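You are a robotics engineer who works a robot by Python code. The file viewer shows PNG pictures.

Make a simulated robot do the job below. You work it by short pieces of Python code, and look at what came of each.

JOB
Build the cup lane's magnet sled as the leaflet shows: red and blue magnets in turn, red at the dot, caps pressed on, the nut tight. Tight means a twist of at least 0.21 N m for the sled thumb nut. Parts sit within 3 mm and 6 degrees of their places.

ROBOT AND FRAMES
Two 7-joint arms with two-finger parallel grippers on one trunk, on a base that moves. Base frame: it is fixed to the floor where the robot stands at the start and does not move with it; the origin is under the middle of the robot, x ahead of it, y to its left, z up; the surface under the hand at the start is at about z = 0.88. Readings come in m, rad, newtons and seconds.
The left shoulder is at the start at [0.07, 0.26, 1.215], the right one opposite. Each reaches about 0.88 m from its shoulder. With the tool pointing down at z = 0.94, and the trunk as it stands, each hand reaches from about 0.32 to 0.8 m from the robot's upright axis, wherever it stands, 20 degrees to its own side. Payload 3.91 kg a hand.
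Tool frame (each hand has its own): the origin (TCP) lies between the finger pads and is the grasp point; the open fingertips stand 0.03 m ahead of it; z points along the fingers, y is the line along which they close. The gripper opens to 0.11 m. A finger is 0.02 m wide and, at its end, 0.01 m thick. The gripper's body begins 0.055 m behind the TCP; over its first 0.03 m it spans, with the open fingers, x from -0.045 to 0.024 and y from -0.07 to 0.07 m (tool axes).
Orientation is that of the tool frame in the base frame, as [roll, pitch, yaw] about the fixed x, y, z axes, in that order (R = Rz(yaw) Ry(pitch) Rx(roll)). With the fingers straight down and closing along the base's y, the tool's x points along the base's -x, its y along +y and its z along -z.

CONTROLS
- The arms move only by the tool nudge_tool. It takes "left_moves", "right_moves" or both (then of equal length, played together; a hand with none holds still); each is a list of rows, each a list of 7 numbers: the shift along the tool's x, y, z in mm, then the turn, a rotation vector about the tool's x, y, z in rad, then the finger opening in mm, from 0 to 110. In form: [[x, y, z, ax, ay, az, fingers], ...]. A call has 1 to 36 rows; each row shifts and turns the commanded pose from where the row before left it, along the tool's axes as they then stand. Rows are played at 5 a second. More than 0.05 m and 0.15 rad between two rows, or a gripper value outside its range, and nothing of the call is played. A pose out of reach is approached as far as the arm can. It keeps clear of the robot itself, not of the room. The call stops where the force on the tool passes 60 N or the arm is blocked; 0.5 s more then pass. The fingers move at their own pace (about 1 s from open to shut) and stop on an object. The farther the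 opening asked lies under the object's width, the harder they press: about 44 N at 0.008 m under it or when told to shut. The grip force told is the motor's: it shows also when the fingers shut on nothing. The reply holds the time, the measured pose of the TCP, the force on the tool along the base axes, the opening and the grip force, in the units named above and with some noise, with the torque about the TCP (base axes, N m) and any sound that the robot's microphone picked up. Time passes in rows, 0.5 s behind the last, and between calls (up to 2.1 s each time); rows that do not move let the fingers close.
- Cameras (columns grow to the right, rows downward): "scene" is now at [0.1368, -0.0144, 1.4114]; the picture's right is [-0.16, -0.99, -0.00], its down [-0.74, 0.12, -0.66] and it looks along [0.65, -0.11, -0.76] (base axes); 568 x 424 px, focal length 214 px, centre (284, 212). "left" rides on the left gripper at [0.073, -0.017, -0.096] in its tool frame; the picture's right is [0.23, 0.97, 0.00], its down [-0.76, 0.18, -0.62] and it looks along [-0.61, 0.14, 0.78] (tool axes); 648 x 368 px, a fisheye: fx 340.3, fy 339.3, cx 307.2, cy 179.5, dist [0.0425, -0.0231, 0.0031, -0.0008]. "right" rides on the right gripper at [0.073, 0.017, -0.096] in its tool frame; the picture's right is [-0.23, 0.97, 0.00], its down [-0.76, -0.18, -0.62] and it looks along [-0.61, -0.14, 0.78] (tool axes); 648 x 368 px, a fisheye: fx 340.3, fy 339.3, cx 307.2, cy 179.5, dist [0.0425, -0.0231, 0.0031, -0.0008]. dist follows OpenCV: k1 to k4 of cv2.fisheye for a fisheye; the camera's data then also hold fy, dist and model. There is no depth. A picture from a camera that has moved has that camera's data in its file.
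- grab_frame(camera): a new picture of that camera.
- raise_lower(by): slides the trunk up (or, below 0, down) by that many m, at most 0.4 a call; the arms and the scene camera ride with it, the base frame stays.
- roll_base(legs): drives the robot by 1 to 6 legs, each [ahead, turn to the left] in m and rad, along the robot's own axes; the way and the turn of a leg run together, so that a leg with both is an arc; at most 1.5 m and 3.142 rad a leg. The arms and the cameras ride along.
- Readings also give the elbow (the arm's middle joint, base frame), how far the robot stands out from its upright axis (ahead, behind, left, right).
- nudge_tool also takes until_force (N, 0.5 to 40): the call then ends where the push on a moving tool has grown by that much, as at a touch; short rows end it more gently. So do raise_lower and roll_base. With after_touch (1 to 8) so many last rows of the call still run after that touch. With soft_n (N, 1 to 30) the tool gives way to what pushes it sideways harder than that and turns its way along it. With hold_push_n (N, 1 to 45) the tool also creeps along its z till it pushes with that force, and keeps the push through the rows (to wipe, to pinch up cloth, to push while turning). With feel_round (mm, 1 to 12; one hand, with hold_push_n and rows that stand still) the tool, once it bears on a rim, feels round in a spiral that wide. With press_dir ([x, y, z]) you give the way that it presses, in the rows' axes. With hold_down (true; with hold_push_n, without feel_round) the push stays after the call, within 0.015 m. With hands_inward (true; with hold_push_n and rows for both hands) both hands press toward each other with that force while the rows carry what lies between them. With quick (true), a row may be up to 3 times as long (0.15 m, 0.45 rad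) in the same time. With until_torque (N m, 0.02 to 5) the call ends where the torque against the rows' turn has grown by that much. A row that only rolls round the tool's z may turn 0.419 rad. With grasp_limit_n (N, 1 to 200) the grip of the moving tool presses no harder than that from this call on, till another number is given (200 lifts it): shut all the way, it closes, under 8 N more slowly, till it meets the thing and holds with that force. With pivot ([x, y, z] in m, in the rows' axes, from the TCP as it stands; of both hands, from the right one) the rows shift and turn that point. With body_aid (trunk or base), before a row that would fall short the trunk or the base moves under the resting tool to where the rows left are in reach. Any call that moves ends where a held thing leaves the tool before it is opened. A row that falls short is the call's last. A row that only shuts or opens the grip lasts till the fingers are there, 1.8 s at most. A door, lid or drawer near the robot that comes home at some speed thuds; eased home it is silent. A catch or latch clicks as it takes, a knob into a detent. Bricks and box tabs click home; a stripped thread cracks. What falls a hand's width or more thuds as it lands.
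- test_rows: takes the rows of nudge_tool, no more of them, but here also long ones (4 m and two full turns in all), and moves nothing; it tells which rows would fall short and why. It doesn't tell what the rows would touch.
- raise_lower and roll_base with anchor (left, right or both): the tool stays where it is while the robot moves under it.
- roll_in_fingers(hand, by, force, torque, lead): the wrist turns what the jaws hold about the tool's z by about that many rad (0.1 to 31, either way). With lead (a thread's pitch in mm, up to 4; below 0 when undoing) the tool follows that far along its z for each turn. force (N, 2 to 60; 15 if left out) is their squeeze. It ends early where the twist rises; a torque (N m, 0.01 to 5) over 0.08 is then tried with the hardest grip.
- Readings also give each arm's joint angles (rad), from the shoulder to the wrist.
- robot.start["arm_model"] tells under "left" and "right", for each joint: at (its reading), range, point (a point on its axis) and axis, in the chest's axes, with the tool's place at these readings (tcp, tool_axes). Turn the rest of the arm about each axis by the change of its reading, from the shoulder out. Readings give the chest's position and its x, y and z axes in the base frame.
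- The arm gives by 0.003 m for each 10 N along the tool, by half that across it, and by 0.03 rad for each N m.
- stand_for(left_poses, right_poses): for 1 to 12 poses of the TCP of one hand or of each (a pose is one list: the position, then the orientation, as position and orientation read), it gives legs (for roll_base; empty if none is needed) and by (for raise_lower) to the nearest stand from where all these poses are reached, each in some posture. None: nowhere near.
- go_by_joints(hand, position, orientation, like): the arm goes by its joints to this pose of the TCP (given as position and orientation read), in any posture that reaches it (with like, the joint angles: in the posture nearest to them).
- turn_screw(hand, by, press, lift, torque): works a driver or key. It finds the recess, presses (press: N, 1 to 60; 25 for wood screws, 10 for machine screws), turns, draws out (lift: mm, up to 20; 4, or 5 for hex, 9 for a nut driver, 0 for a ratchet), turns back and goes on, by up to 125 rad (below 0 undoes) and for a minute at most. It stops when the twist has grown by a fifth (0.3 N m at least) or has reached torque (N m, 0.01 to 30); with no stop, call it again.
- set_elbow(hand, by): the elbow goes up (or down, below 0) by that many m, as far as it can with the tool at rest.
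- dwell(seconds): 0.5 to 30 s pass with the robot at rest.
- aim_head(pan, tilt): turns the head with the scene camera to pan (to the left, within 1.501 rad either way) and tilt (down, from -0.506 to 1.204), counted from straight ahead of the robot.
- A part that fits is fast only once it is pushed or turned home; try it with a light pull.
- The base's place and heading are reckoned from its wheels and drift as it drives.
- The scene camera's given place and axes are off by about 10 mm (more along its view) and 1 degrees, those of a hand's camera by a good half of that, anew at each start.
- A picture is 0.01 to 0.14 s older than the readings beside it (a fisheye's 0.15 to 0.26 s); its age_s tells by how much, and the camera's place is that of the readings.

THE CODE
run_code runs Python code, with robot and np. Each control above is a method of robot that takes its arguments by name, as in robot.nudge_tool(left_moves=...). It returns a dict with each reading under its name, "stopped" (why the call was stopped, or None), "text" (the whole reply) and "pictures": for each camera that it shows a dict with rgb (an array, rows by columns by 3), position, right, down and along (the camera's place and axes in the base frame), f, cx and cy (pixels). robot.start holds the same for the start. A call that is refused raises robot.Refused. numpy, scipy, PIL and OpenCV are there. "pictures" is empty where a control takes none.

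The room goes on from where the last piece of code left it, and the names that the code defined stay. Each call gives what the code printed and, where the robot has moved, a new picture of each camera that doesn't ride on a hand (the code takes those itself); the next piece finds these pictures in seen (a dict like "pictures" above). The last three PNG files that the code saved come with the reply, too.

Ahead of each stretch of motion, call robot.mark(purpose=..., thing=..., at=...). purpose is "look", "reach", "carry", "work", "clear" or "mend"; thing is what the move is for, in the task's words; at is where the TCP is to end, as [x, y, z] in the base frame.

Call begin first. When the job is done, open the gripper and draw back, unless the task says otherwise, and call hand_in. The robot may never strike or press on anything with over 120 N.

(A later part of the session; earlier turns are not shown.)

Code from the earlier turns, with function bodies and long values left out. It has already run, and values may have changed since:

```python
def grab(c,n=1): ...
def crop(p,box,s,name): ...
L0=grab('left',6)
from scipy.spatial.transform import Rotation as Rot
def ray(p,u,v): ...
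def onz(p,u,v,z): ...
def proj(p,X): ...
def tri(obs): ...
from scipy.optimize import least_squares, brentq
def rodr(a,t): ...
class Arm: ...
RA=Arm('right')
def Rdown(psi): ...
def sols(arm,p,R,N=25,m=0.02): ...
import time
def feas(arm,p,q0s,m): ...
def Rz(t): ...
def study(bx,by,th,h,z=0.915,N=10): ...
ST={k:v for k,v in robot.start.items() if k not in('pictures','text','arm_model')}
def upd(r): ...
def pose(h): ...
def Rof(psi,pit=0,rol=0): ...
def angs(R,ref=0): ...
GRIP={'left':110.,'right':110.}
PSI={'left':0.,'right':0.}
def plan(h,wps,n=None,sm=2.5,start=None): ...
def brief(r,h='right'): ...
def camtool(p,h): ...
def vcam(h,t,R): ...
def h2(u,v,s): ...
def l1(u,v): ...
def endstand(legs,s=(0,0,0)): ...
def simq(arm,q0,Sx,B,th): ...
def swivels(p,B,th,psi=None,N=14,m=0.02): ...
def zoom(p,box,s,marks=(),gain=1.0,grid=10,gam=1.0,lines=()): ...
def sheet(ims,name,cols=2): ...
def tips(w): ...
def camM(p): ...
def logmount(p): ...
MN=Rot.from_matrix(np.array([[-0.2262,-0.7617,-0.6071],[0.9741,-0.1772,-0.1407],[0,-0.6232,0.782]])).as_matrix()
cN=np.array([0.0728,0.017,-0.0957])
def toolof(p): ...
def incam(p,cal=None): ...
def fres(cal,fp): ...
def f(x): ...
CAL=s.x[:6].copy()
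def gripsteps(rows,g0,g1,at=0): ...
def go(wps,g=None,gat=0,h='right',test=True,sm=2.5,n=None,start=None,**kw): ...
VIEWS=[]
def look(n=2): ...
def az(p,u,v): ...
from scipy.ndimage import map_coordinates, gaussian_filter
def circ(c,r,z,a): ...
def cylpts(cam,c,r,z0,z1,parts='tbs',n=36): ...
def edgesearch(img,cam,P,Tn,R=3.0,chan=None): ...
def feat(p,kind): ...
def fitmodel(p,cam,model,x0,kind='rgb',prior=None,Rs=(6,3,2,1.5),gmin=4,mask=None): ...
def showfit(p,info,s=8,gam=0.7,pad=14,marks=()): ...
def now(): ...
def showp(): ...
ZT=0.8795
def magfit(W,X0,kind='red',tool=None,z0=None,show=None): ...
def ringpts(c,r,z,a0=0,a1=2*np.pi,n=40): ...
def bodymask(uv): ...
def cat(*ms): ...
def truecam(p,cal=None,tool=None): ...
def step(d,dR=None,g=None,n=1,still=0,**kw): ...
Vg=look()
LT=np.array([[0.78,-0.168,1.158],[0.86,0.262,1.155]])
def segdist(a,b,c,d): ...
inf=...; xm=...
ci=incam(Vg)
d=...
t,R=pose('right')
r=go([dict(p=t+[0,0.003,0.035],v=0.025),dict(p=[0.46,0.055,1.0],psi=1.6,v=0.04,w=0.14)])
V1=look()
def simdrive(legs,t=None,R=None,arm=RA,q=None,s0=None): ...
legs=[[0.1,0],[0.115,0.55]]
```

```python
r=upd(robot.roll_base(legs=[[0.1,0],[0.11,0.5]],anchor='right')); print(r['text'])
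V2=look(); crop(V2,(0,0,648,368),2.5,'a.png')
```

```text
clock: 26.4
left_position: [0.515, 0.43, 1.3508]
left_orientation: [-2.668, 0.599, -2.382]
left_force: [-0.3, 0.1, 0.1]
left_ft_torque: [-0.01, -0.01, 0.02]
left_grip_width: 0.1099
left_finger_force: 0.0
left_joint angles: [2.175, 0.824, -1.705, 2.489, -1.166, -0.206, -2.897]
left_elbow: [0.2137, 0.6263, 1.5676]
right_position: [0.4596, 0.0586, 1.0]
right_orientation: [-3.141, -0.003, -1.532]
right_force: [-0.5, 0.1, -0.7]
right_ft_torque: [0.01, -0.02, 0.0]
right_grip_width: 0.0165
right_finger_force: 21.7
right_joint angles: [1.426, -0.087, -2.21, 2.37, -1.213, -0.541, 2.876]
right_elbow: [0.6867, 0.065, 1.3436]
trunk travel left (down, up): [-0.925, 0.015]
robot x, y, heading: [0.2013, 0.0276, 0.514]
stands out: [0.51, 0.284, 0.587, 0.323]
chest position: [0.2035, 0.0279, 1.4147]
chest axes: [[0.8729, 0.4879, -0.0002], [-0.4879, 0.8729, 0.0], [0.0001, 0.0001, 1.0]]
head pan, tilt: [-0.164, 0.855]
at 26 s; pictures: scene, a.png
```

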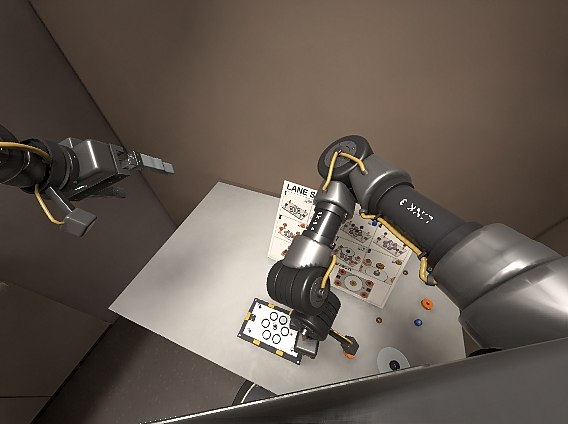

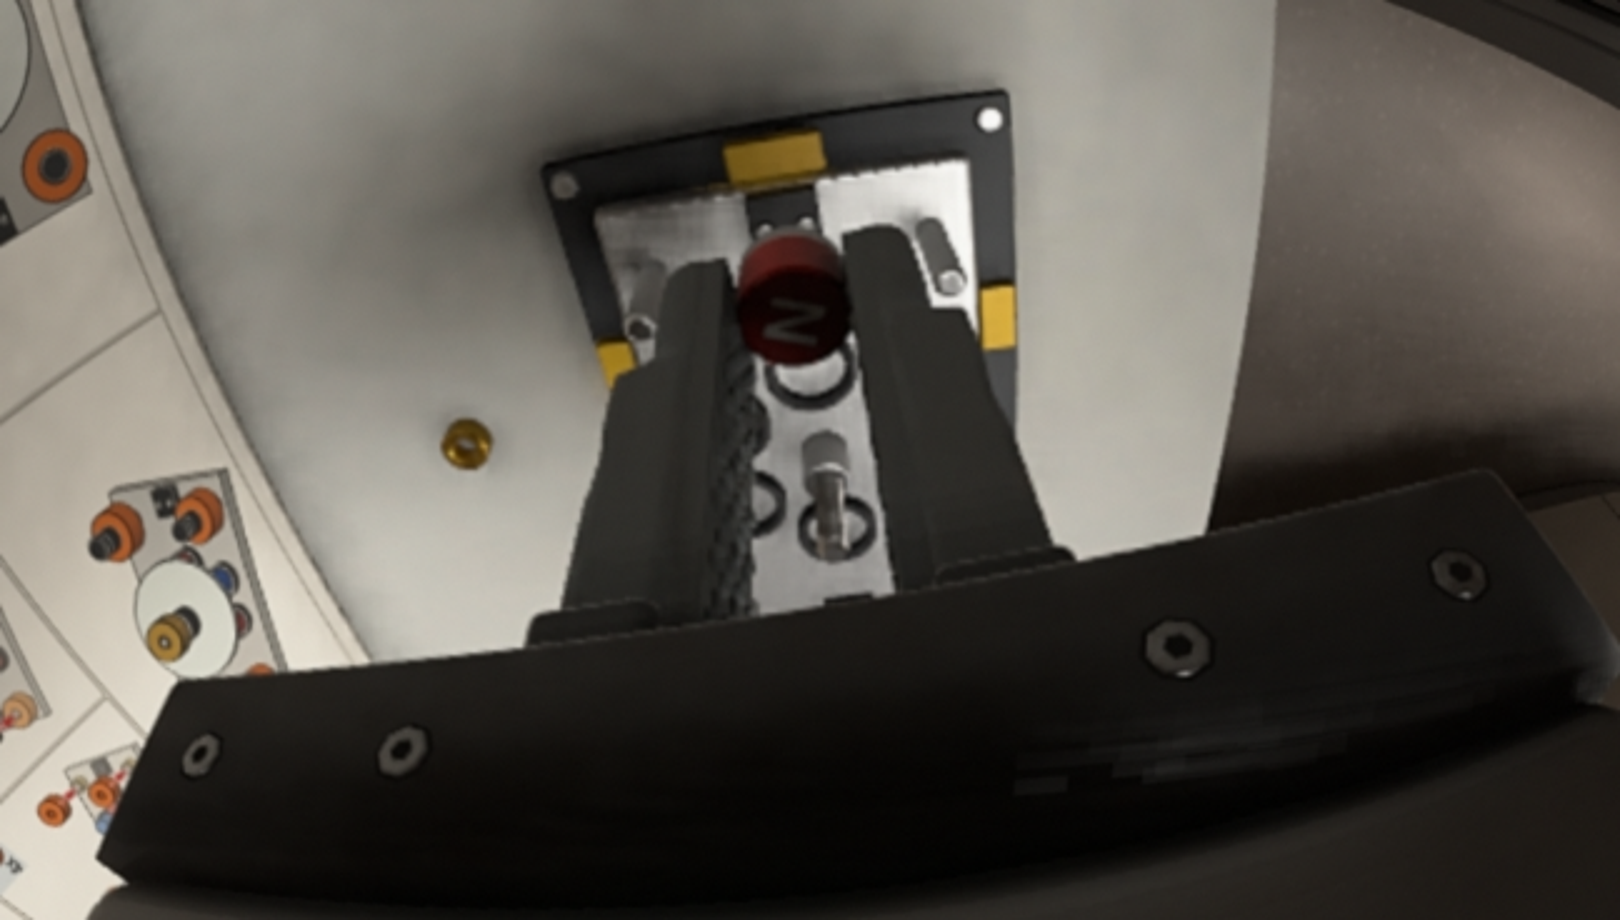

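```python
zoom(V2,(205,25,420,245),6,gam=0.6).save('a.png')
# left camera mount from its fingertips
sheet([zoom(L0,(140,70,220,150),8,gam=0.6),zoom(L0,(410,130,490,210),8,gam=0.6)],'b.png')
```

```text
at 26 s; pictures: a.png, b.png
```

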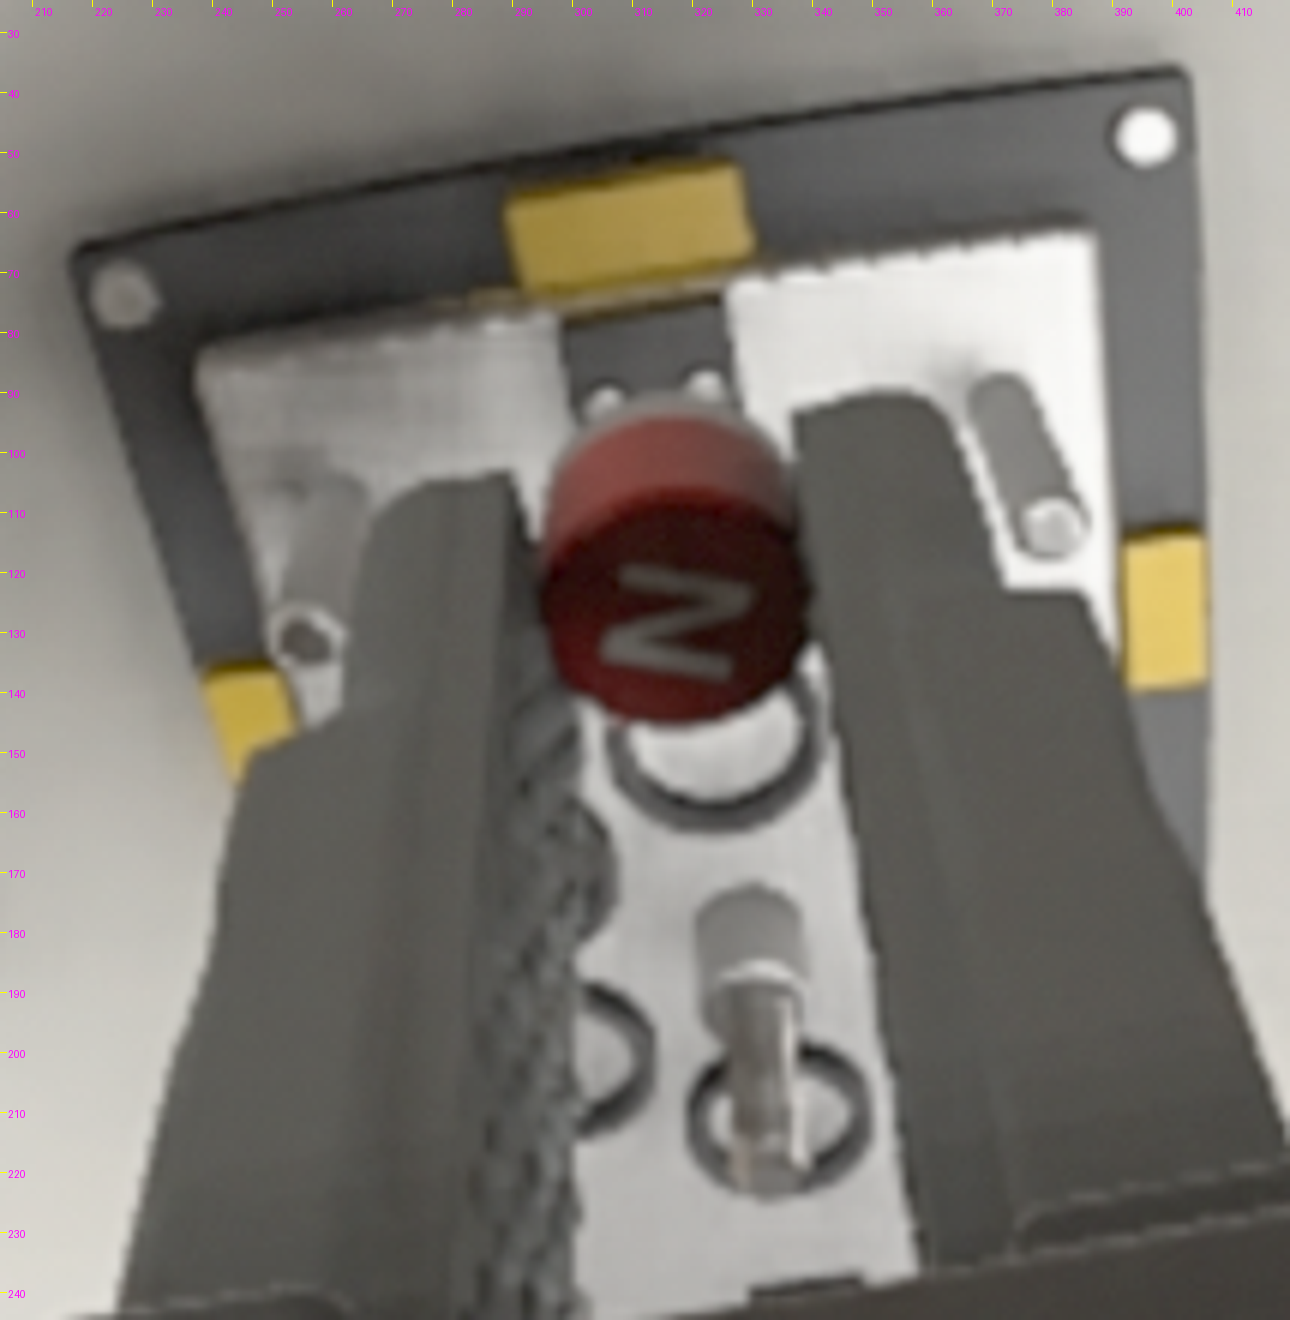

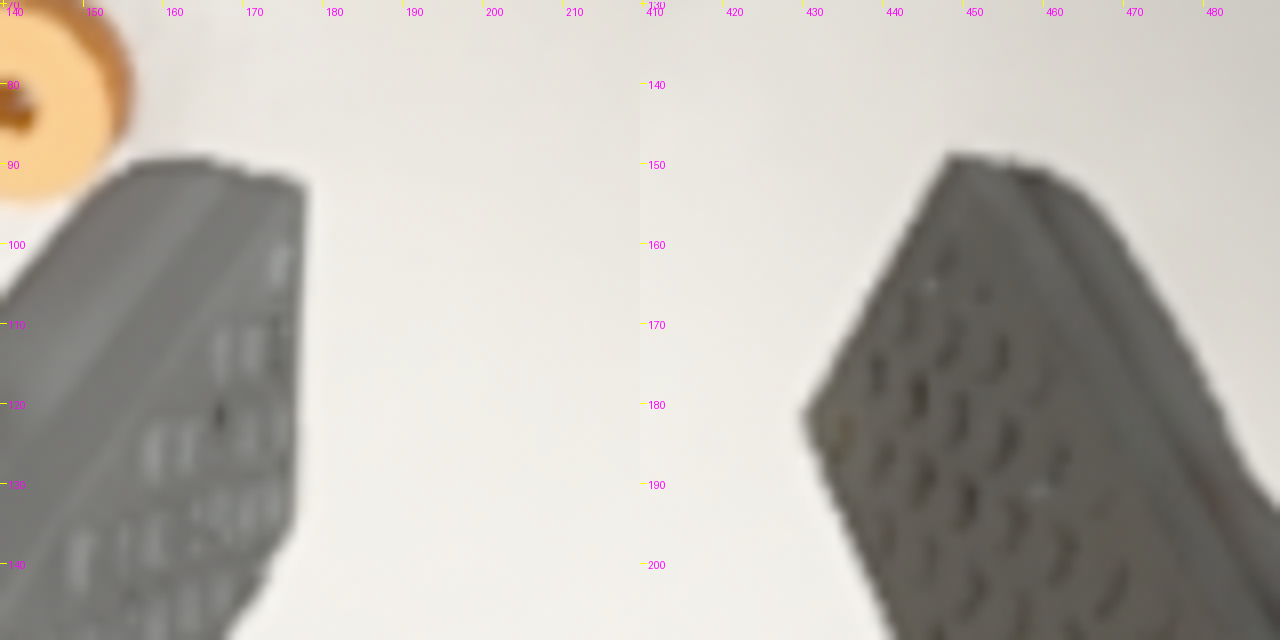

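```python
# sled frame: u toward the dot (about -y), v = u turned +90 deg (about +x)
def s2w(S,P):
    P=np.atleast_2d(np.array(P,float)); c,s=np.cos(S[2]),np.sin(S[2])
    return np.stack([S[0]+c*P[:,0]-s*P[:,1],S[1]+s*P[:,0]+c*P[:,1],P[:,2]],1)
def c6(u,v): return (220+(u+.5)/6-.5,20+(v+.5)/6-.5)
def pertcam(p,d):
    q=dict(p); q['position']=p['position']+d[:3]; q['right'],q['down'],q['along']=(Rot.from_rotvec(d[3:6]).as_matrix()@camM(p)).T; return q
names=['cx','cy','gam','zp','Rr','a','b','hp','ja','jb','zj','hs','ht']
def pts_(x):
    cx,cy,gam,zp,Rr,a,b,hp,ja,jb,zj,hs,ht=x[:13]; D={}
    for k in range(6): D[f'r{k}']=[Rr*np.cos(k*np.pi/3),Rr*np.sin(k*np.pi/3),zp+0.002]
    for n,(su,sv) in {'RF':(1,1),'RN':(1,-1),'LF':(-1,1),'LN':(-1,-1)}.items():
        D['pt'+n]=[su*a,sv*b,zp+hp];D['pb'+n]=[su*a,sv*b,zp];D['j'+n]=[su*ja,sv*jb,zj]
    D['sb']=[0,0,zp];D['ss']=[0,0,zp+hs];D['st']=[0,0,zp+ht]
    return {k:s2w(x[:3],v)[0] for k,v in D.items()}
oL={'jRN':(234,117),'jLN':(1192,371),'jLF':(984,822),'jRF':(133,636),'r0':(492,486),'r5':(613,377),'r4':(778,419),'r3':(810,563),'r2':(690,659),'r1':(537,625),'ptRN':(340,313),'ptRF':(258,670),'ptLN':(1079,503),'ptLF':(934,821),'pbRN':(352,262),'pbRF':(272,607),'pbLN':(1044,443),'pbLF':(912,750)}
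oV={'jRF':(224.5,74),'jRN':(395.7,47.3),'ptRF':(255.7,131.3),'ptRN':(380,113),'pbRN':(371.3,91.7),'sb':(329.3,179.5),'ss':(330.3,191.5),'st':(333,219),'r0':(324,147),'r3':(334.3,211)}
c2=truecam(V2)
def f(x):
    D=pts_(x); cl=pertcam(L0,x[13:19]); r=[]
    for k,uv in oL.items(): r+=list((proj(cl,D[k])[0]-c6(*uv))/0.5)
    for k,uv in oV.items(): r+=list((proj(c2,D[k])[0]-uv)/0.6)
    return np.r_[r,x[13:16]/0.008,x[16:19]/0.012,(x[10]-(ZT+0.0045))/0.001]
s=least_squares(f,[0.467,0.154,-1.54,0.888,0.028,0.068,0.037,0.03,0.092,0.055,0.884,0.014,0.045,0,0,0,0,0,0],x_scale=0.001)
sd=np.sqrt(np.diag(np.linalg.inv(s.jac.T@s.jac)))
for n,v,e in zip(names,s.x,sd): print(n,round(v,4),round(e,4))
print(s.x[13:],s.fun.round(1)); X0=s.x.copy()
```

```text
cx 0.4654 0.0002
cy 0.153 0.0009
gam -1.5908 0.0025
zp 0.8923 0.0011
Rr 0.0311 0.0003
a 0.0663 0.0005
b 0.0361 0.0003
hp 0.0278 0.0006
ja 0.0923 0.0006
jb 0.0552 0.0004
zj 0.8839 0.001
hs 0.0132 0.0008
ht 0.0412 0.0007
[ 0.0031 -0.0022 -0.0086  0.0031  0.0009  0.0069] [ 0.4 -0.2 -0.3  0.4  0.1  1.1  0.6  0.4  0.5 -0.4  0.2 -0.6 -0.5 -0.7 -0.2 -0.6  0.2  0.2  0.1 -0.3 -0.2  0.7 -0.   1.8 -0.6  0.3 -0.1  1.4 -0.2 -0.4  0.3
 -1.3 -0.2 -1.1 -0.1 -0.7  0.8  0.   0.2 -0.9 -0.2 -1.2 -1.1 -1.   0.5  1.5  0.4  1.   0.2 -0.  -0.7  0.1 -0.4  0.4  0.6  0.7  0.4 -0.3 -1.1  0.3  0.1  0.6
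 -0.1]
at 26 s; pictures: none, as the robot has not moved
```

```python
def go(wps,g=None,gat=0,h='right',test=True,sm=2.5,n=None,start=None,still=1,**kw):
    rows,Sx=plan(h,wps,sm=sm,n=n,start=start)
    g=GRIP[h] if g is None else g
    rows+= [[0.]*7 for i in range(still)]
    gripsteps(rows,GRIP[h],g,gat if gat>=0 else len(rows)+gat)
    if test:
        tx=robot.test_rows(**{h+'_moves':rows})['text']
        if 'short' in tx: raise RuntimeError(tx)
    r=upd(robot.nudge_tool(**{h+'_moves':rows},**kw)); GRIP[h]=g; PSI[h]=Sx[-1][3]
    brief(r,h); return r
SL=X0[:3].copy()
T0=s2w(SL,[0.0311,0,0])[0]
r=go([dict(p=[T0[0],T0[1]-0.004,0.965],psi=1.62,v=0.03),dict(p=[T0[0],T0[1],0.941],v=0.015)],sm=2)
V3=look(); zoom(V3,(120,0,520,250),4,gam=0.6,grid=20).save('a.png')
```

```text
[28.0] right p [0.4654 0.1217 0.9419] ang [ 1.6196 -0.004   0.0016] F [0.0, -0.7, -0.3] T [-0.03, 0.03, -0.01] w 0.0165 gf 21.3 elb [0.6766, 0.0598, 1.3021] q [1.311, -0.089, -2.192, 2.026, -1.129, -0.49, 2.548] stopped None
at 28 s; pictures: scene, a.png
```

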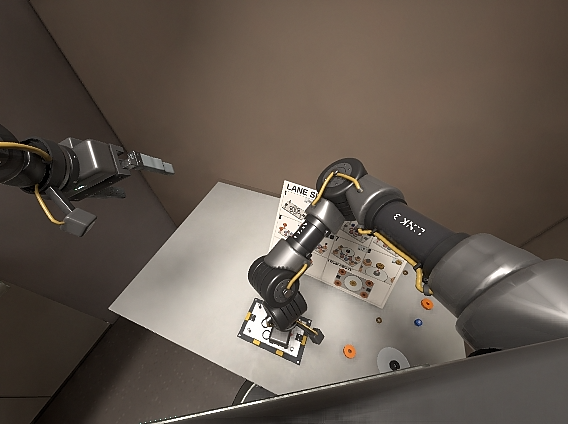

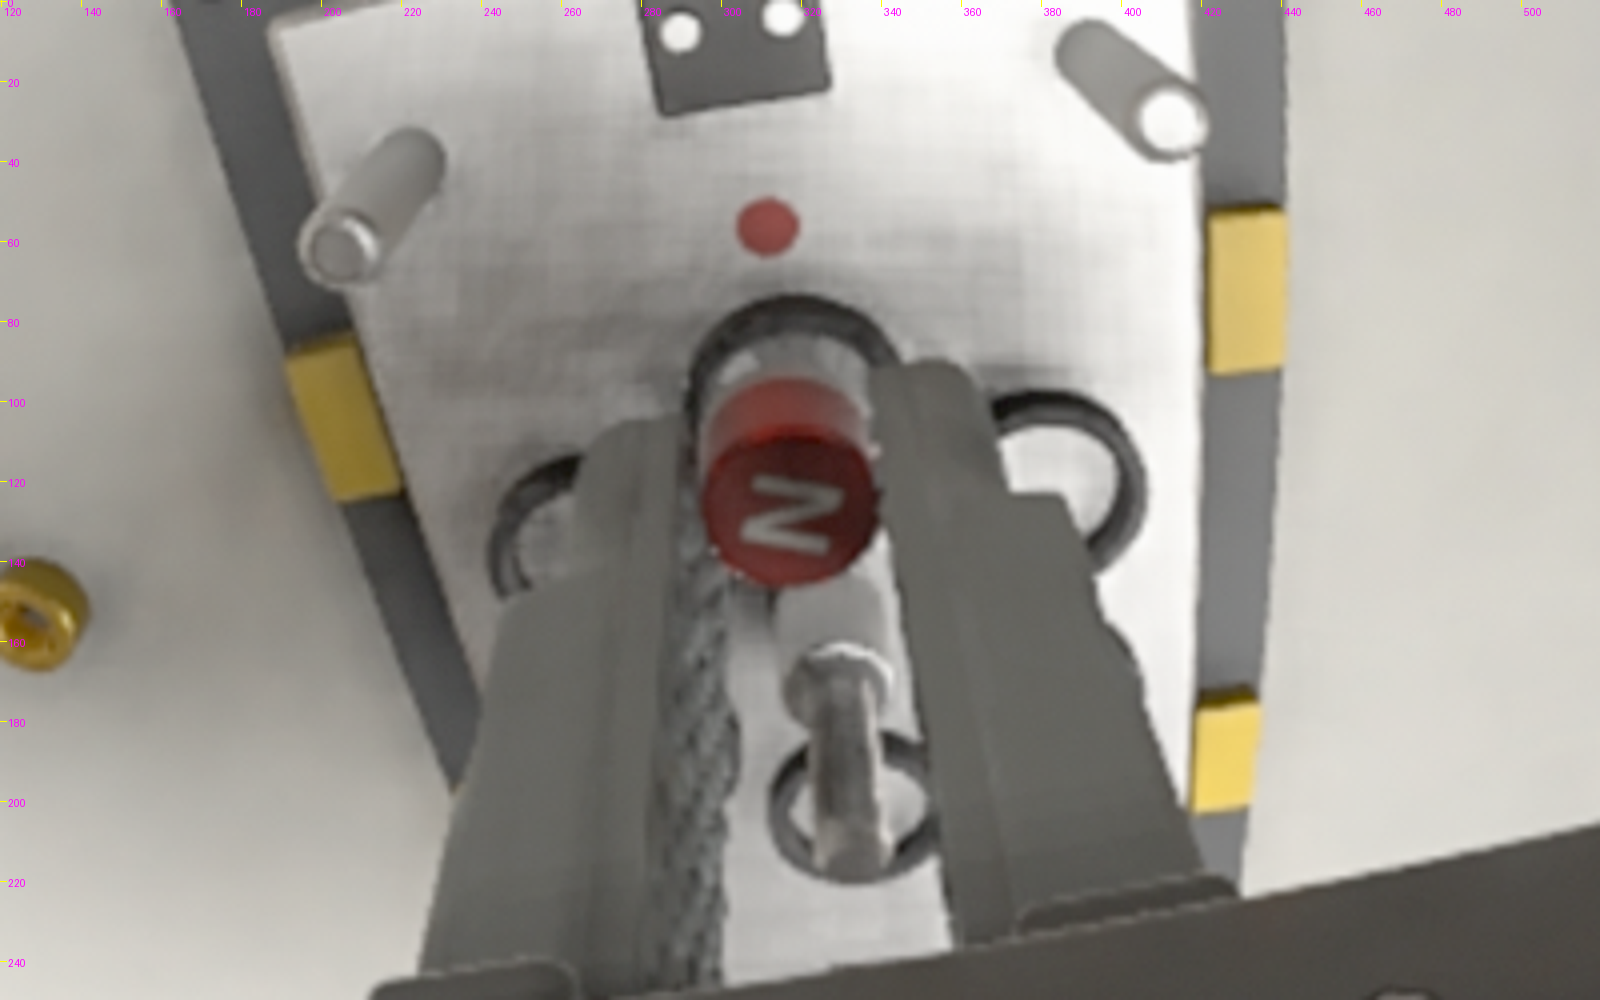

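```python
G=dict(zp=0.891,Rr=0.031,ri=0.0097,ro=0.0125,hr=0.003,a=0.066,b=0.036,rp=0.0038,hp=0.028,rs=0.006,hs=0.0135,rt=0.004,ht=0.041,pw=0.046,pl=0.083,du=0.052,dr=0.0035)
PINS={'RF':(1,1),'RN':(1,-1),'LF':(-1,1),'LN':(-1,-1)}
PLACED=[]  # (key, r, z0, z1) relative to plate top
def site(key,S=None,g=None):
    g=g or G; S=SL if S is None else S
    if key in PINS: P=[PINS[key][0]*g['a'],PINS[key][1]*g['b'],0]
    elif key=='C': P=[0,0,0]
    else: k=int(key[1]); P=[g['Rr']*np.cos(k*np.pi/3),g['Rr']*np.sin(k*np.pi/3),0]
    return s2w(S,P)[0][:2]
def arcs(cam,c,r,z,side,n=14,trim=0.25):
    o=cam['position']; a0=np.arctan2(o[1]-c[1],o[0]-c[0])+(np.pi if side=='far' else 0); a=a0+np.linspace(-np.pi/2+trim,np.pi/2-trim,n)
    return circ(c,r,z,a),np.stack([-np.sin(a),np.cos(a),0*a],1)
def line(A,B,n): 
    A=np.array(A);B=np.array(B); return A+(B-A)*np.linspace(0,1,n)[:,None],np.tile((B-A)/np.linalg.norm(B-A),(n,1))
def sledmodel(cam,S,g,dz=0):
    zp=g['zp']+dz; ms=[];own=[]
    def add(m,o): ms.append(m); own.extend([o]*len(m[0]))
    for k in range(6):
        c=site(f'r{k}',S,g)
        add(arcs(cam,c,g['ro'],zp,'near'),'ring');add(arcs(cam,c,g['ro'],zp+g['hr'],'far'),'ring')
        add(arcs(cam,c,g['ri'],zp+g['hr'],'near'),'ringin');add(arcs(cam,c,g['ri'],zp,'far'),'ringin')
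    for k in PINS:
        c=site(k,S,g); add(cylpts(cam,c,g['rp'],zp,zp+g['hp']-0.0008,'tbs',n=14),k)
    c=site('C',S,g); add(cylpts(cam,c,g['rs'],zp,zp+g['hs'],'bs',n=16),'C'); add(cylpts(cam,c,g['rt'],zp+g['hs']+0.006,zp+g['ht'],'ts',n=12),'Ct')
    add(ringpts(s2w(S,[g['du'],0,0])[0],g['dr'],zp,n=16),'dot')
    for sv in(-1,1): add(line(*s2w(S,[[-0.075,sv*g['pw'],zp],[0.075,sv*g['pw'],zp]]),26),f'v{sv}')
    for su in(-1,1):
        for sv in(-1,1): add(line(*s2w(S,[[su*g['pl'],sv*0.016,zp],[su*g['pl'],sv*0.04,zp]]),6),f'u{su}')
    P,Tn=cat(*ms); return P,Tn,np.array(own)
def hitcyl(o,P,c,r,z0,z1):
    d=o-P; t0=np.clip((z0-P[:,2])/d[:,2],0,1); t1=np.clip((z1-P[:,2])/d[:,2],0,1)
    t=np.clip(((c[0]-P[:,0])*d[:,0]+(c[1]-P[:,1])*d[:,1])/(d[:,0]**2+d[:,1]**2),t0,t1)
    return (t1>t0)&(np.hypot(P[:,0]+t*d[:,0]-c[0],P[:,1]+t*d[:,1]-c[1])<r)
def hitbox(o,P,lo,hi):
    d=o-P; d=np.where(abs(d)<1e-9,1e-9,d); a=(np.array(lo)-P)/d;b=(np.array(hi)-P)/d
    tn=np.minimum(a,b).max(1);tf=np.maximum(a,b).min(1); return (tn<tf)&(tf>0)&(tn<1)
def gripfree(W,P,held=None,m=0.0015):
    t,R=W['rp']; Pt=(P-t)@R; o=cN+CAL[:3]; w=W['w']/2; bad=np.zeros(len(P),bool)
    for sg in(-1,1):
        for (th,z0,z1) in[(0.011,0,0.0305),(0.015,-0.06,0.003)]:
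            ys=sorted([sg*(w-m),sg*(w+th+m)]); bad|=hitbox(o,Pt,[-0.01-m,ys[0],z0],[0.01+m,ys[1],z1+m])
    if held is not None:
        F=np.diag([1,1,-1.]); bad|=hitcyl(o@F,Pt@F,held['xy'],held['r']+m,-held['zb']-m,-held['zb']+held['h']+m)
    return ~bad&bodymask(proj(truecam(W),P)+[0,6])
def sledvis(W,cam,S,g,P,own,dz=0):
    zp=g['zp']+dz;o=cam['position']; ok=gripfree(W,P,W.get('held')); m=0.001
    for k in PINS: ok&=~(hitcyl(o,P,site(k,S,g),g['rp']+m,zp,zp+g['hp']+m)&(own!=k))
    ok&=~(hitcyl(o,P,site('C',S,g),g['rs']+m,zp,zp+g['hs']+m)&(own!='C')&(own!='Ct')); ok&=~(hitcyl(o,P,site('C',S,g),g['rt']+m,zp,zp+g['ht']+m)&(own!='C')&(own!='Ct'))
    for k,r_,z0,z1 in W.get('placed',[]): ok&=~hitcyl(o,P,site(k,S,g),r_+m,zp+z0-m,zp+z1+m)
    c,s_=np.cos(S[2]),np.sin(S[2]); ou=c*(o[0]-S[0])+s_*(o[1]-S[1]); ov=-s_*(o[0]-S[0])+c*(o[1]-S[1])
    for sg in(-1,1):
        if sg*ov>g['pw']: ok&=own!=f'v{sg}'
        if sg*ou>g['pl']: ok&=own!=f'u{sg}'
    return ok
def sledfit(Ws,free,Rs=(5,3,2,1.5),S0=None,pz=0.001,verbose=True):
    """per view: x,y,gam,dz ; shared: geometry in free"""
    nv=len(Ws); S0=[SL]*nv if S0 is None else S0
    x=np.r_[np.concatenate([np.r_[S0[i][:3],0] for i in range(nv)]),[G[k] for k in free]]; x0=x.copy(); cams=[truecam(W) for W in Ws]; imgs=[feat(W,'log') for W in Ws]
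    def unpack(x): 
        g=dict(G); g.update(zip(free,x[4*nv:])); return g
    for R in Rs:
        g=unpack(x); data=[]
        for i,W in enumerate(Ws):
            S=x[4*i:4*i+4]; P,Tn,own=sledmodel(cams[i],S,g,S[3]); e,nn,gr=edgesearch(imgs[i],cams[i],P,Tn,R); data.append((e,nn,(gr>7)&sledvis(W,cams[i],S,g,P,own,S[3])))
        def f(y):
            g=unpack(y);r=[]
            for i in range(nv):
                S=y[4*i:4*i+4]; e,nn,ok=data[i]; r.append((((proj(cams[i],sledmodel(cams[i],S,g,S[3])[0])-e)*nn).sum(1))[ok])
            return np.r_[np.concatenate(r),y[3:4*nv:4]/pz*0.5,(y[4*nv:]-x0[4*nv:])/0.003*0.5]
        s=least_squares(f,x,x_scale=0.001,loss='soft_l1',f_scale=0.4,max_nfev=15); x=s.x
    g=unpack(x); out=[]
    for i,W in enumerate(Ws):
        S=x[4*i:4*i+4]; P=sledmodel(cams[i],S,g,S[3])[0]; e,nn,ok=data[i]; uv=proj(cams[i],P); r=((uv-e)*nn).sum(1)[ok]
        out.append(dict(S=S,uv=uv[ok],med=np.median(abs(r)),n=int(ok.sum())))
        if verbose: print('sled',S,'med',round(out[-1]['med'],2),'n',out[-1]['n'])
    return g,out
HELD=dict(xy=np.array([0.0008,-0.0002]),r=0.009,zb=0.0344,h=0.012)
for W in [V1,V2,V3]: W['held']=dict(HELD); W['placed']=[]
t0=time.time()
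g,out=sledfit([V1,V2,V3],[k for k in G if k!='zp'],pz=0.003); print({k:round(v*1000,2) for k,v in g.items()},time.time()-t0)
zoom(V3,(160,0,460,240),5,gam=0.6,grid=20,lines=[out[2]['uv']]).save('a.png'); zoom(V2,(205,25,420,245),5,gam=0.6,lines=[out[1]['uv']]).save('b.png')
```

```text
sled [ 0.4667  0.1516 -1.5875  0.0005] med 0.31 n 112
sled [ 0.4655  0.1525 -1.5891  0.0005] med 0.35 n 110
sled [ 0.4653  0.1535 -1.5884 -0.0004] med 0.33 n 176
{'zp': 891.0, 'Rr': np.float64(31.17), 'ri': np.float64(11.1), 'ro': np.float64(11.79), 'hr': np.float64(-1.33), 'a': np.float64(65.54), 'b': np.float64(36.18), 'rp': np.float64(3.89), 'hp': np.float64(29.48), 'rs': np.float64(6.73), 'hs': np.float64(13.49), 'rt': np.float64(3.87), 'ht': np.float64(44.43), 'pw': np.float64(47.6), 'pl': np.float64(83.0), 'du': np.float64(50.95), 'dr': np.float64(3.2)} 6.674567937850952
at 28 s; pictures: a.png, b.png
```

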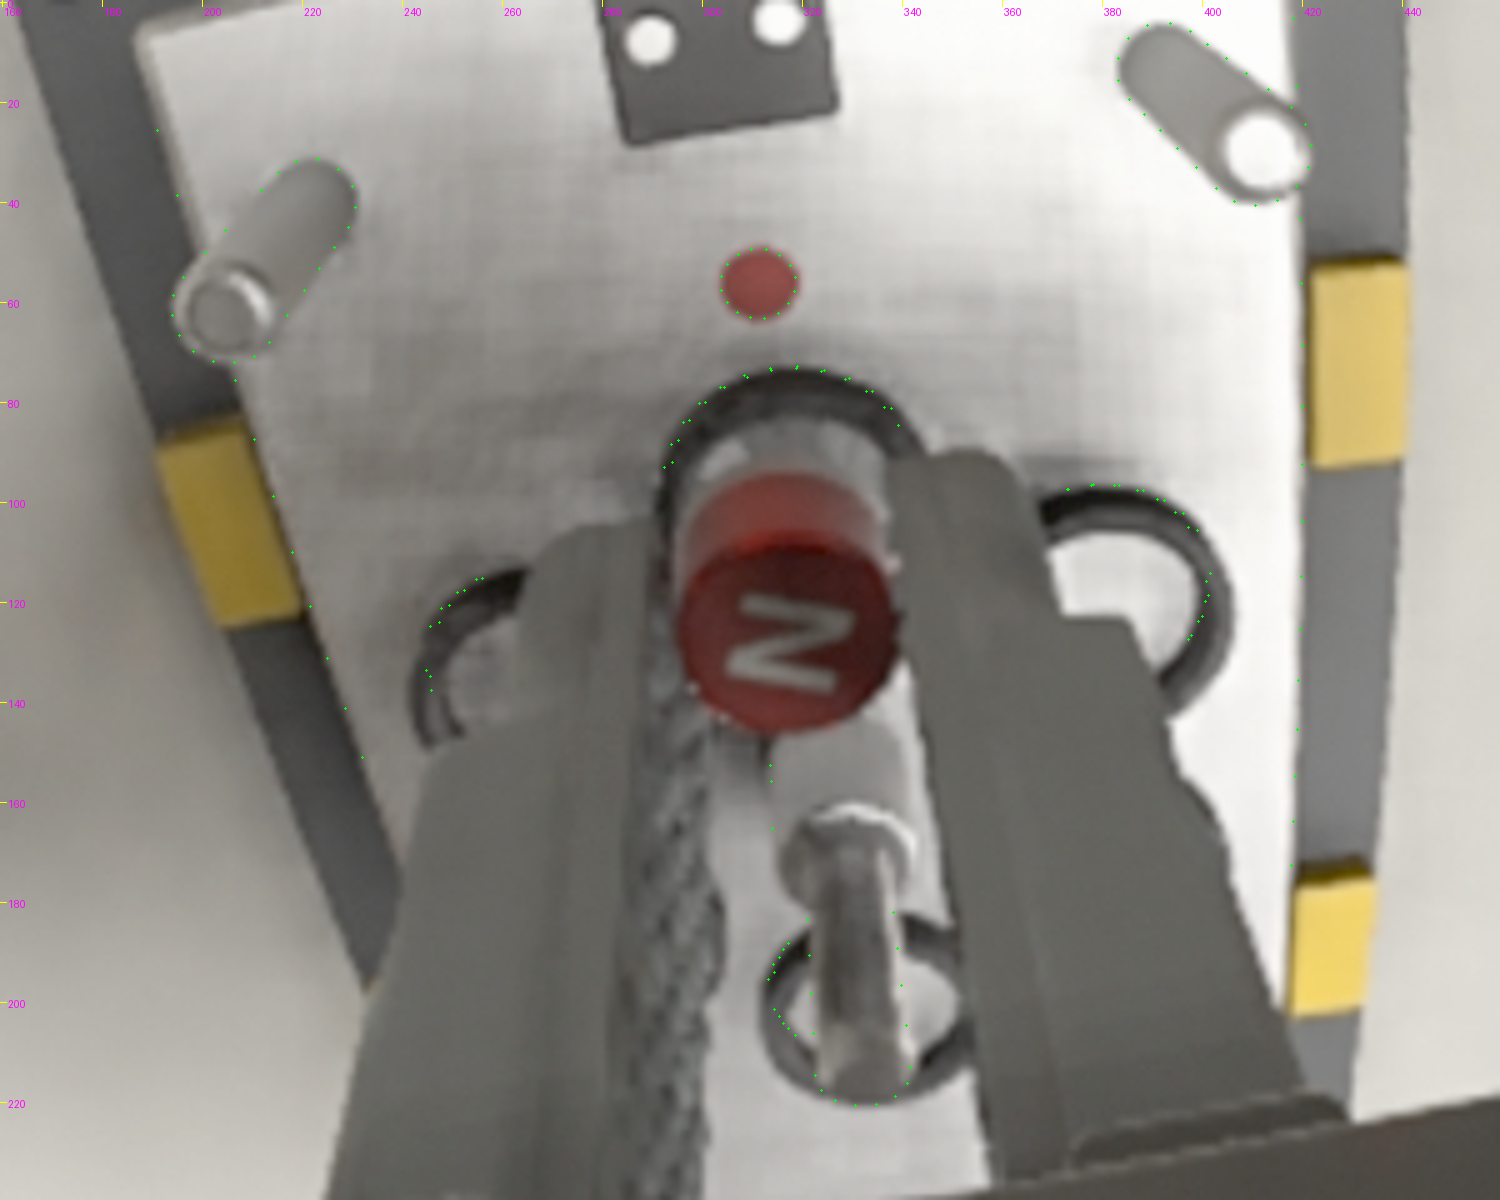

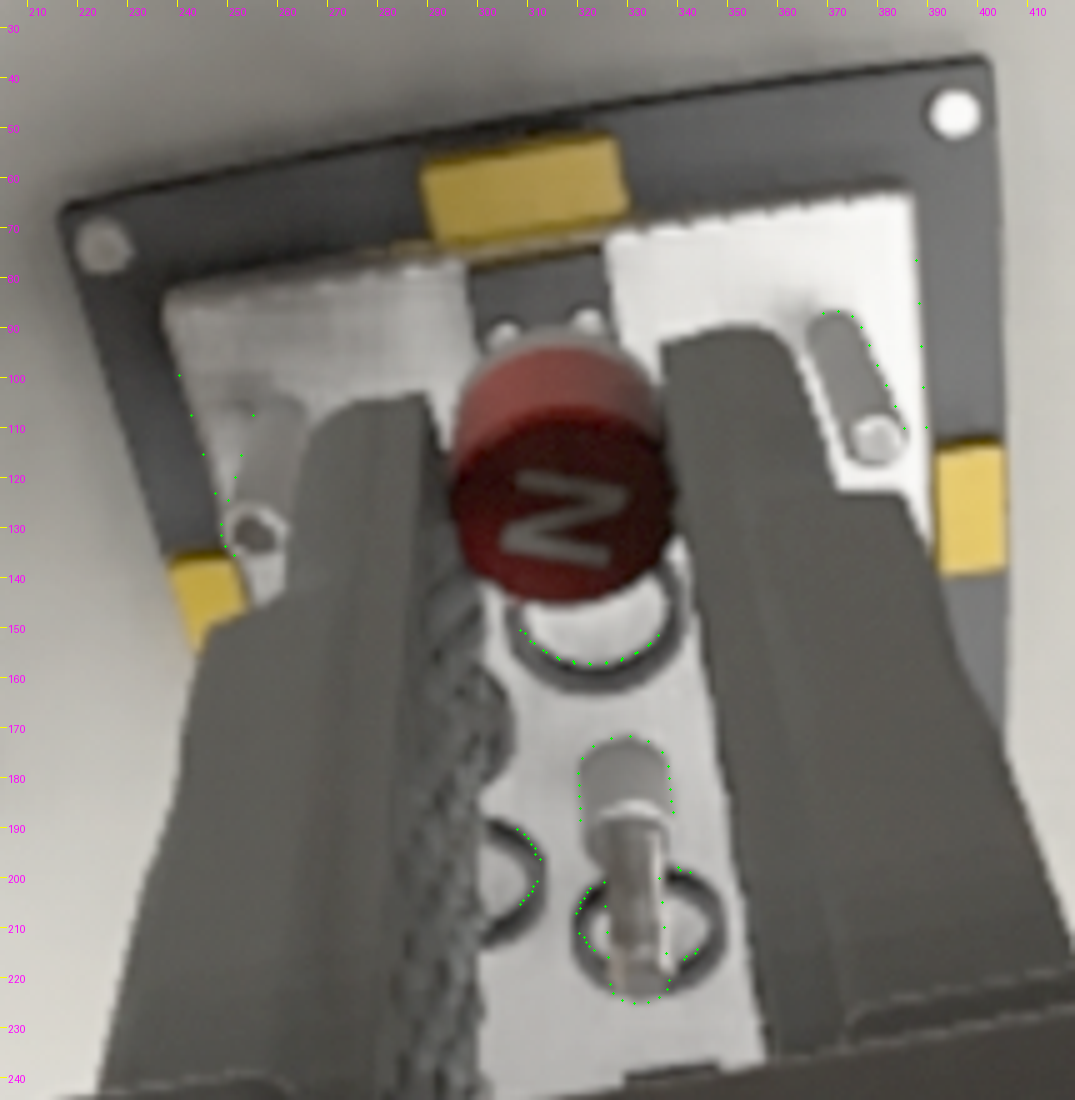

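```python
def edgesearch(img,cam,P,Tn,R=3.0,pol=None):
    uv=proj(cam,P); t=proj(cam,P+Tn*1e-4)-uv; t/=np.linalg.norm(t,axis=1)[:,None]+1e-12; nn=np.stack([-t[:,1],t[:,0]],1) # outward for CCW circles seen from above
    s=np.arange(-R-1,R+1.01,0.25); prof=0
    for dt in(-1,0,1):
        q=uv[:,None,:]+nn[:,None,:]*s[None,:,None]+t[:,None,:]*dt*0.8
        prof=prof+np.stack([map_coordinates(img[...,k],[q[...,1],q[...,0]],order=1,mode='nearest') for k in range(img.shape[2])],-1)/3
    df=prof[:,4:]-prof[:,:-4]; g=np.linalg.norm(df,axis=-1); ss=s[2:-2]
    if pol is not None: g=g*((df.sum(-1)*np.reshape(pol,(-1,1)))>=0)
    g=gaussian_filter(g,(0,1.0)); gw=g*np.exp(-0.5*(ss/(R*1.2))**2)
    k=np.clip(gw.argmax(1),1,len(ss)-2); i=np.arange(len(k))
    for _ in range(3): k=np.clip(k+(g[i,k+1]>g[i,k]).astype(int)-(g[i,k-1]>g[i,k]).astype(int),1,len(ss)-2)
    a,b,c=g[i,k-1],g[i,k],g[i,k+1]; d=np.clip(0.5*(a-c)/np.minimum(a-2*b+c,-1e-6),-1,1)
    e=uv+nn*(ss[k]+0.25*d)[:,None]
    inside=(uv[:,0]>2)&(uv[:,0]<645)&(uv[:,1]>2)&(uv[:,1]<365)
    return e,nn,b*inside
cam=truecam(V3); P,Tn=ringpts([0.465,0.12],0.01,0.89,n=4); e,nn,_=edgesearch(feat(V3,'rgb'),cam,P,Tn); print(((proj(cam,P)-proj(cam,[0.465,0.12,0.89]))*nn).sum(1))
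POL={'ring':1,'ringin':-1,'dot':1,'v1':1,'v-1':-1}
def sledfit(Ws,free,Rs=(5,3,2,1.5),S0=None,pz=0.001,verbose=True):
    nv=len(Ws); S0=[SL]*nv if S0 is None else S0
    x=np.r_[np.concatenate([np.r_[S0[i][:3],0] for i in range(nv)]),[G[k] for k in free]]; x0=x.copy(); cams=[truecam(W) for W in Ws]; imgs=[feat(W,'rgb') for W in Ws]
    def unpack(x): 
        g=dict(G); g.update(zip(free,map(float,x[4*nv:]))); return g
    for R in Rs:
        g=unpack(x); data=[]
        for i,W in enumerate(Ws):
            S=x[4*i:4*i+4]; P,Tn,own=sledmodel(cams[i],S,g,S[3]); e,nn,gr=edgesearch(imgs[i],cams[i],P,Tn,R,np.array([POL.get(o,0) for o in own])); data.append((e,nn,(gr>10)&sledvis(W,cams[i],S,g,P,own,S[3])))
        def f(y):
            g=unpack(y);r=[]
            for i in range(nv):
                S=y[4*i:4*i+4]; e,nn,ok=data[i]; r.append((((proj(cams[i],sledmodel(cams[i],S,g,S[3])[0])-e)*nn).sum(1))[ok])
            return np.r_[np.concatenate(r),y[3:4*nv:4]/pz*0.5,(y[4*nv:]-x0[4*nv:])/0.003*0.5]
        s=least_squares(f,x,x_scale=0.001,loss='soft_l1',f_scale=0.4,max_nfev=15); x=s.x
    g=unpack(x); out=[]
    for i,W in enumerate(Ws):
        S=x[4*i:4*i+4]; P=sledmodel(cams[i],S,g,S[3])[0]; e,nn,ok=data[i]; uv=proj(cams[i],P); r=((uv-e)*nn).sum(1)[ok]
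        out.append(dict(S=S,uv=uv[ok],med=np.median(abs(r)),n=int(ok.sum())))
        if verbose: print('sled',S,'med',round(out[-1]['med'],2),'n',out[-1]['n'])
    return g,out
G.update(ri=0.0102,ro=0.0132,hr=0.003,a=0.0655,hp=0.0295,rs=0.0065,ht=0.0444,pw=0.0476,du=0.051,dr=0.0032)
g,out=sledfit([V1,V2,V3],[k for k in G if k!='zp'],pz=0.003); print({k:round(v*1000,2) for k,v in g.items()})
zoom(V3,(160,0,460,240),5,gam=0.6,grid=20,lines=[out[2]['uv']]).save('a.png'); zoom(V2,(205,25,420,245),5,gam=0.6,lines=[out[1]['uv']]).save('b.png')
```

```text
[21.8601 19.3941 22.0396 20.4947]
sled [ 0.4668  0.1525 -1.5897  0.0004] med 0.15 n 108
sled [ 0.4655  0.1535 -1.5907  0.0003] med 0.19 n 110
sled [ 0.4653  0.1546 -1.5884 -0.0004] med 0.17 n 167
{'zp': 891.0, 'Rr': 31.2, 'ri': 9.92, 'ro': 12.84, 'hr': 4.32, 'a': 66.7, 'b': 36.1, 'rp': 3.93, 'hp': 29.3, 'rs': 7.07, 'hs': 13.5, 'rt': 4.11, 'ht': 43.33, 'pw': 47.39, 'pl': 83.0, 'du': 52.09, 'dr': 3.38}
at 28 s; pictures: a.png, b.png
```

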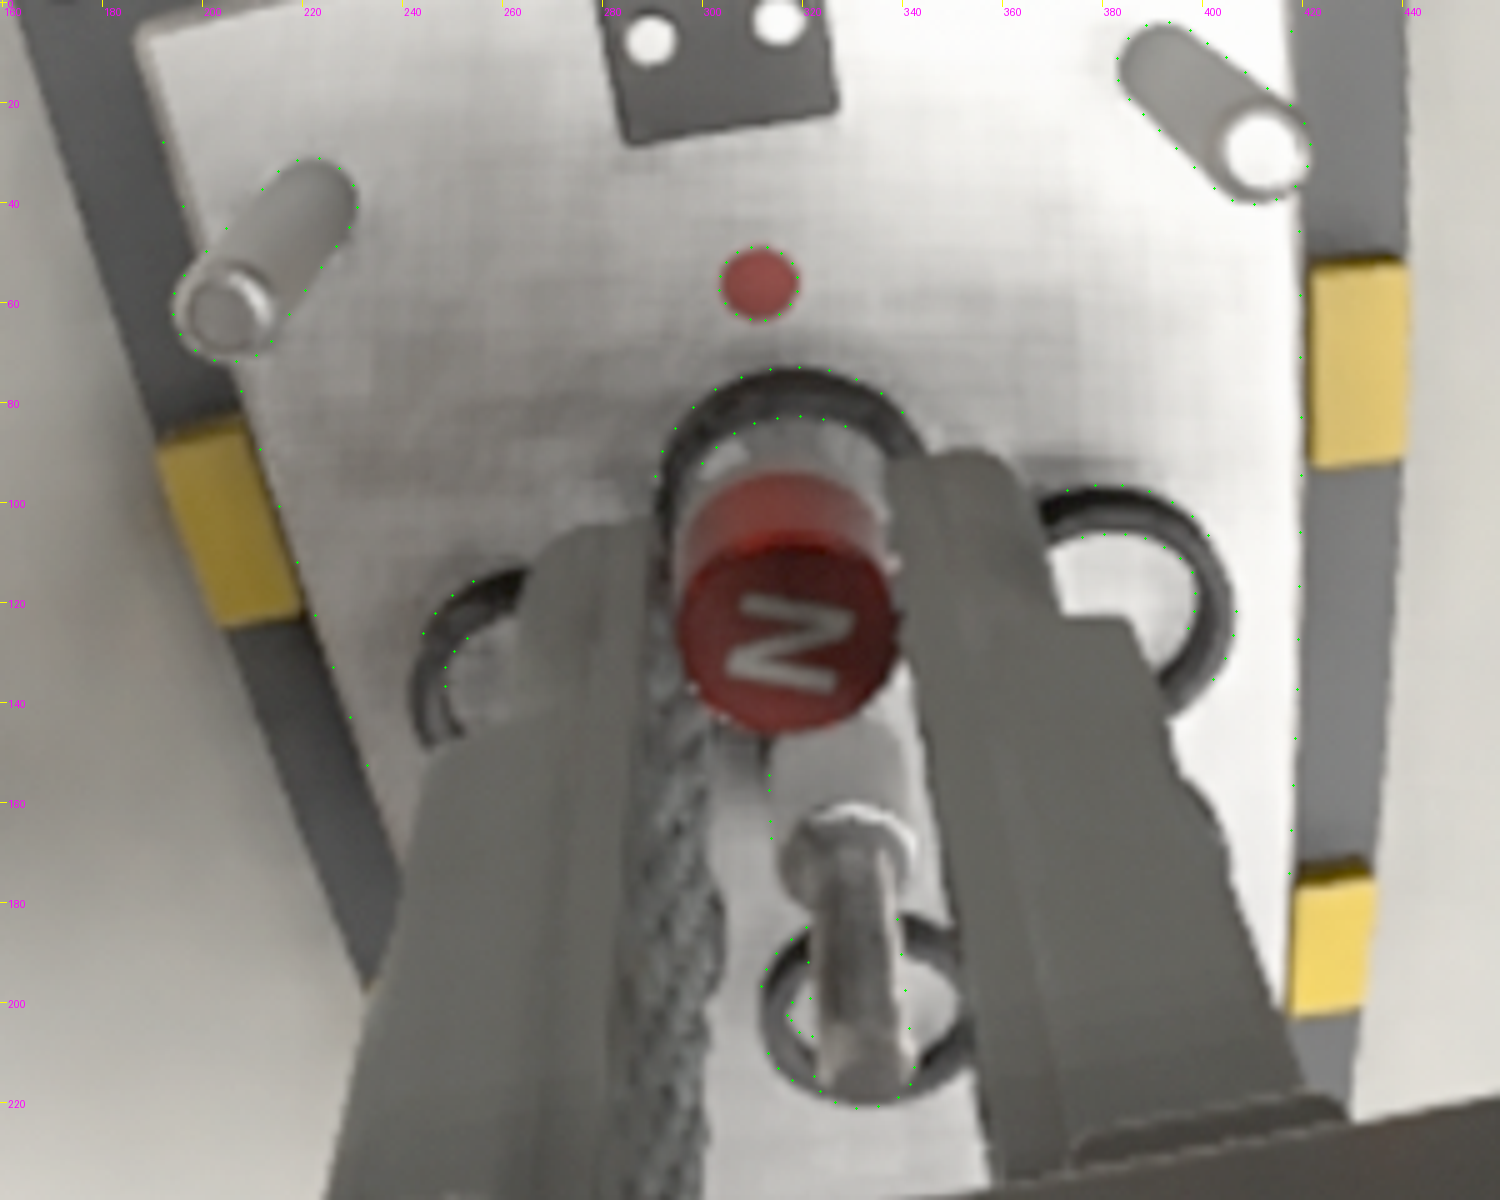

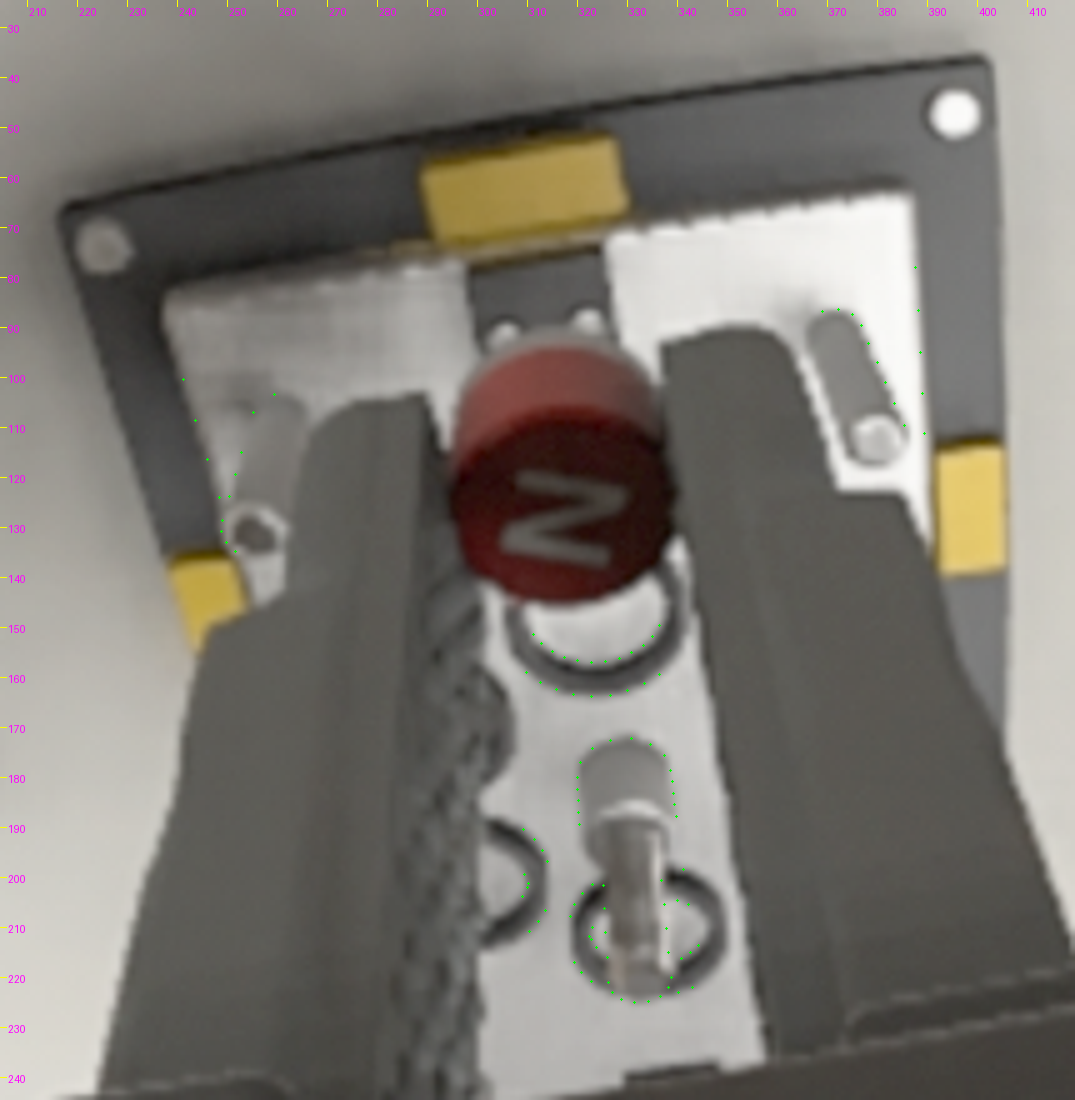

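```python
sc=0.995
G.update({k:v*sc for k,v in g.items() if k!='zp'}); G['zp']=0.8915; G['pl']=0.083
def look(n=2,held='auto'):
    p=grab('right',n); p['stand']=tuple(ST['robot x, y, heading']); p['w']=ST['right_grip_width']; p['rp']=pose('right'); p['held']=dict(HELD) if HELD else None; p['placed']=list(PLACED); VIEWS.append(p); return p
def heldpos(W=None):
    t,R=W['rp'] if W else pose('right'); return t+R@np.r_[HELD['xy'],HELD['zb']]
def aim(key,W=None,show=True,Rs=(5,3,2,1.5)):
    global SL
    W=W or look(); _,o=sledfit([W],[],Rs=Rs,pz=0.002); S=o[0]['S']; SL=S[:3].copy(); W['S']=S
    hp=heldpos(W); d=site(key)-hp[:2]; print('to go (mm)',(d*1000).round(2),'part bottom above plate',round((hp[2]-G['zp']-S[3])*1000,1))
    if show: zoom(W,(130,0,530,245),4,gam=0.6,grid=20,lines=[o[0]['uv']]).save('a.png')
    return d,hp[2]-G['zp']-S[3]
d,hgt=aim('r0',V3)
r=step([d[0],d[1],-(hgt-0.0065)],n=2,still=1)
d,hgt=aim('r0')
```

```text
sled [ 0.4653  0.1541 -1.5885 -0.0002] med 0.19 n 167
to go (mm) [-0.85  2.06] part bottom above plate 16.2
[28.7] right p [0.4635 0.1238 0.932 ] ang [ 1.6196 -0.005   0.0016] F [-0.5, 0.1, 0.6] T [0.03, 0.04, 0.03] w 0.0165 gf 21.3 elb [0.6722, 0.0567, 1.2934] q [1.29, -0.089, -2.199, 1.997, -1.117, -0.499, 2.519] stopped None
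sled [ 0.4636  0.154  -1.5878 -0.0011] med 0.18 n 163
to go (mm) [-0.61 -0.22] part bottom above plate 7.2
at 29 s; pictures: scene, a.png
```

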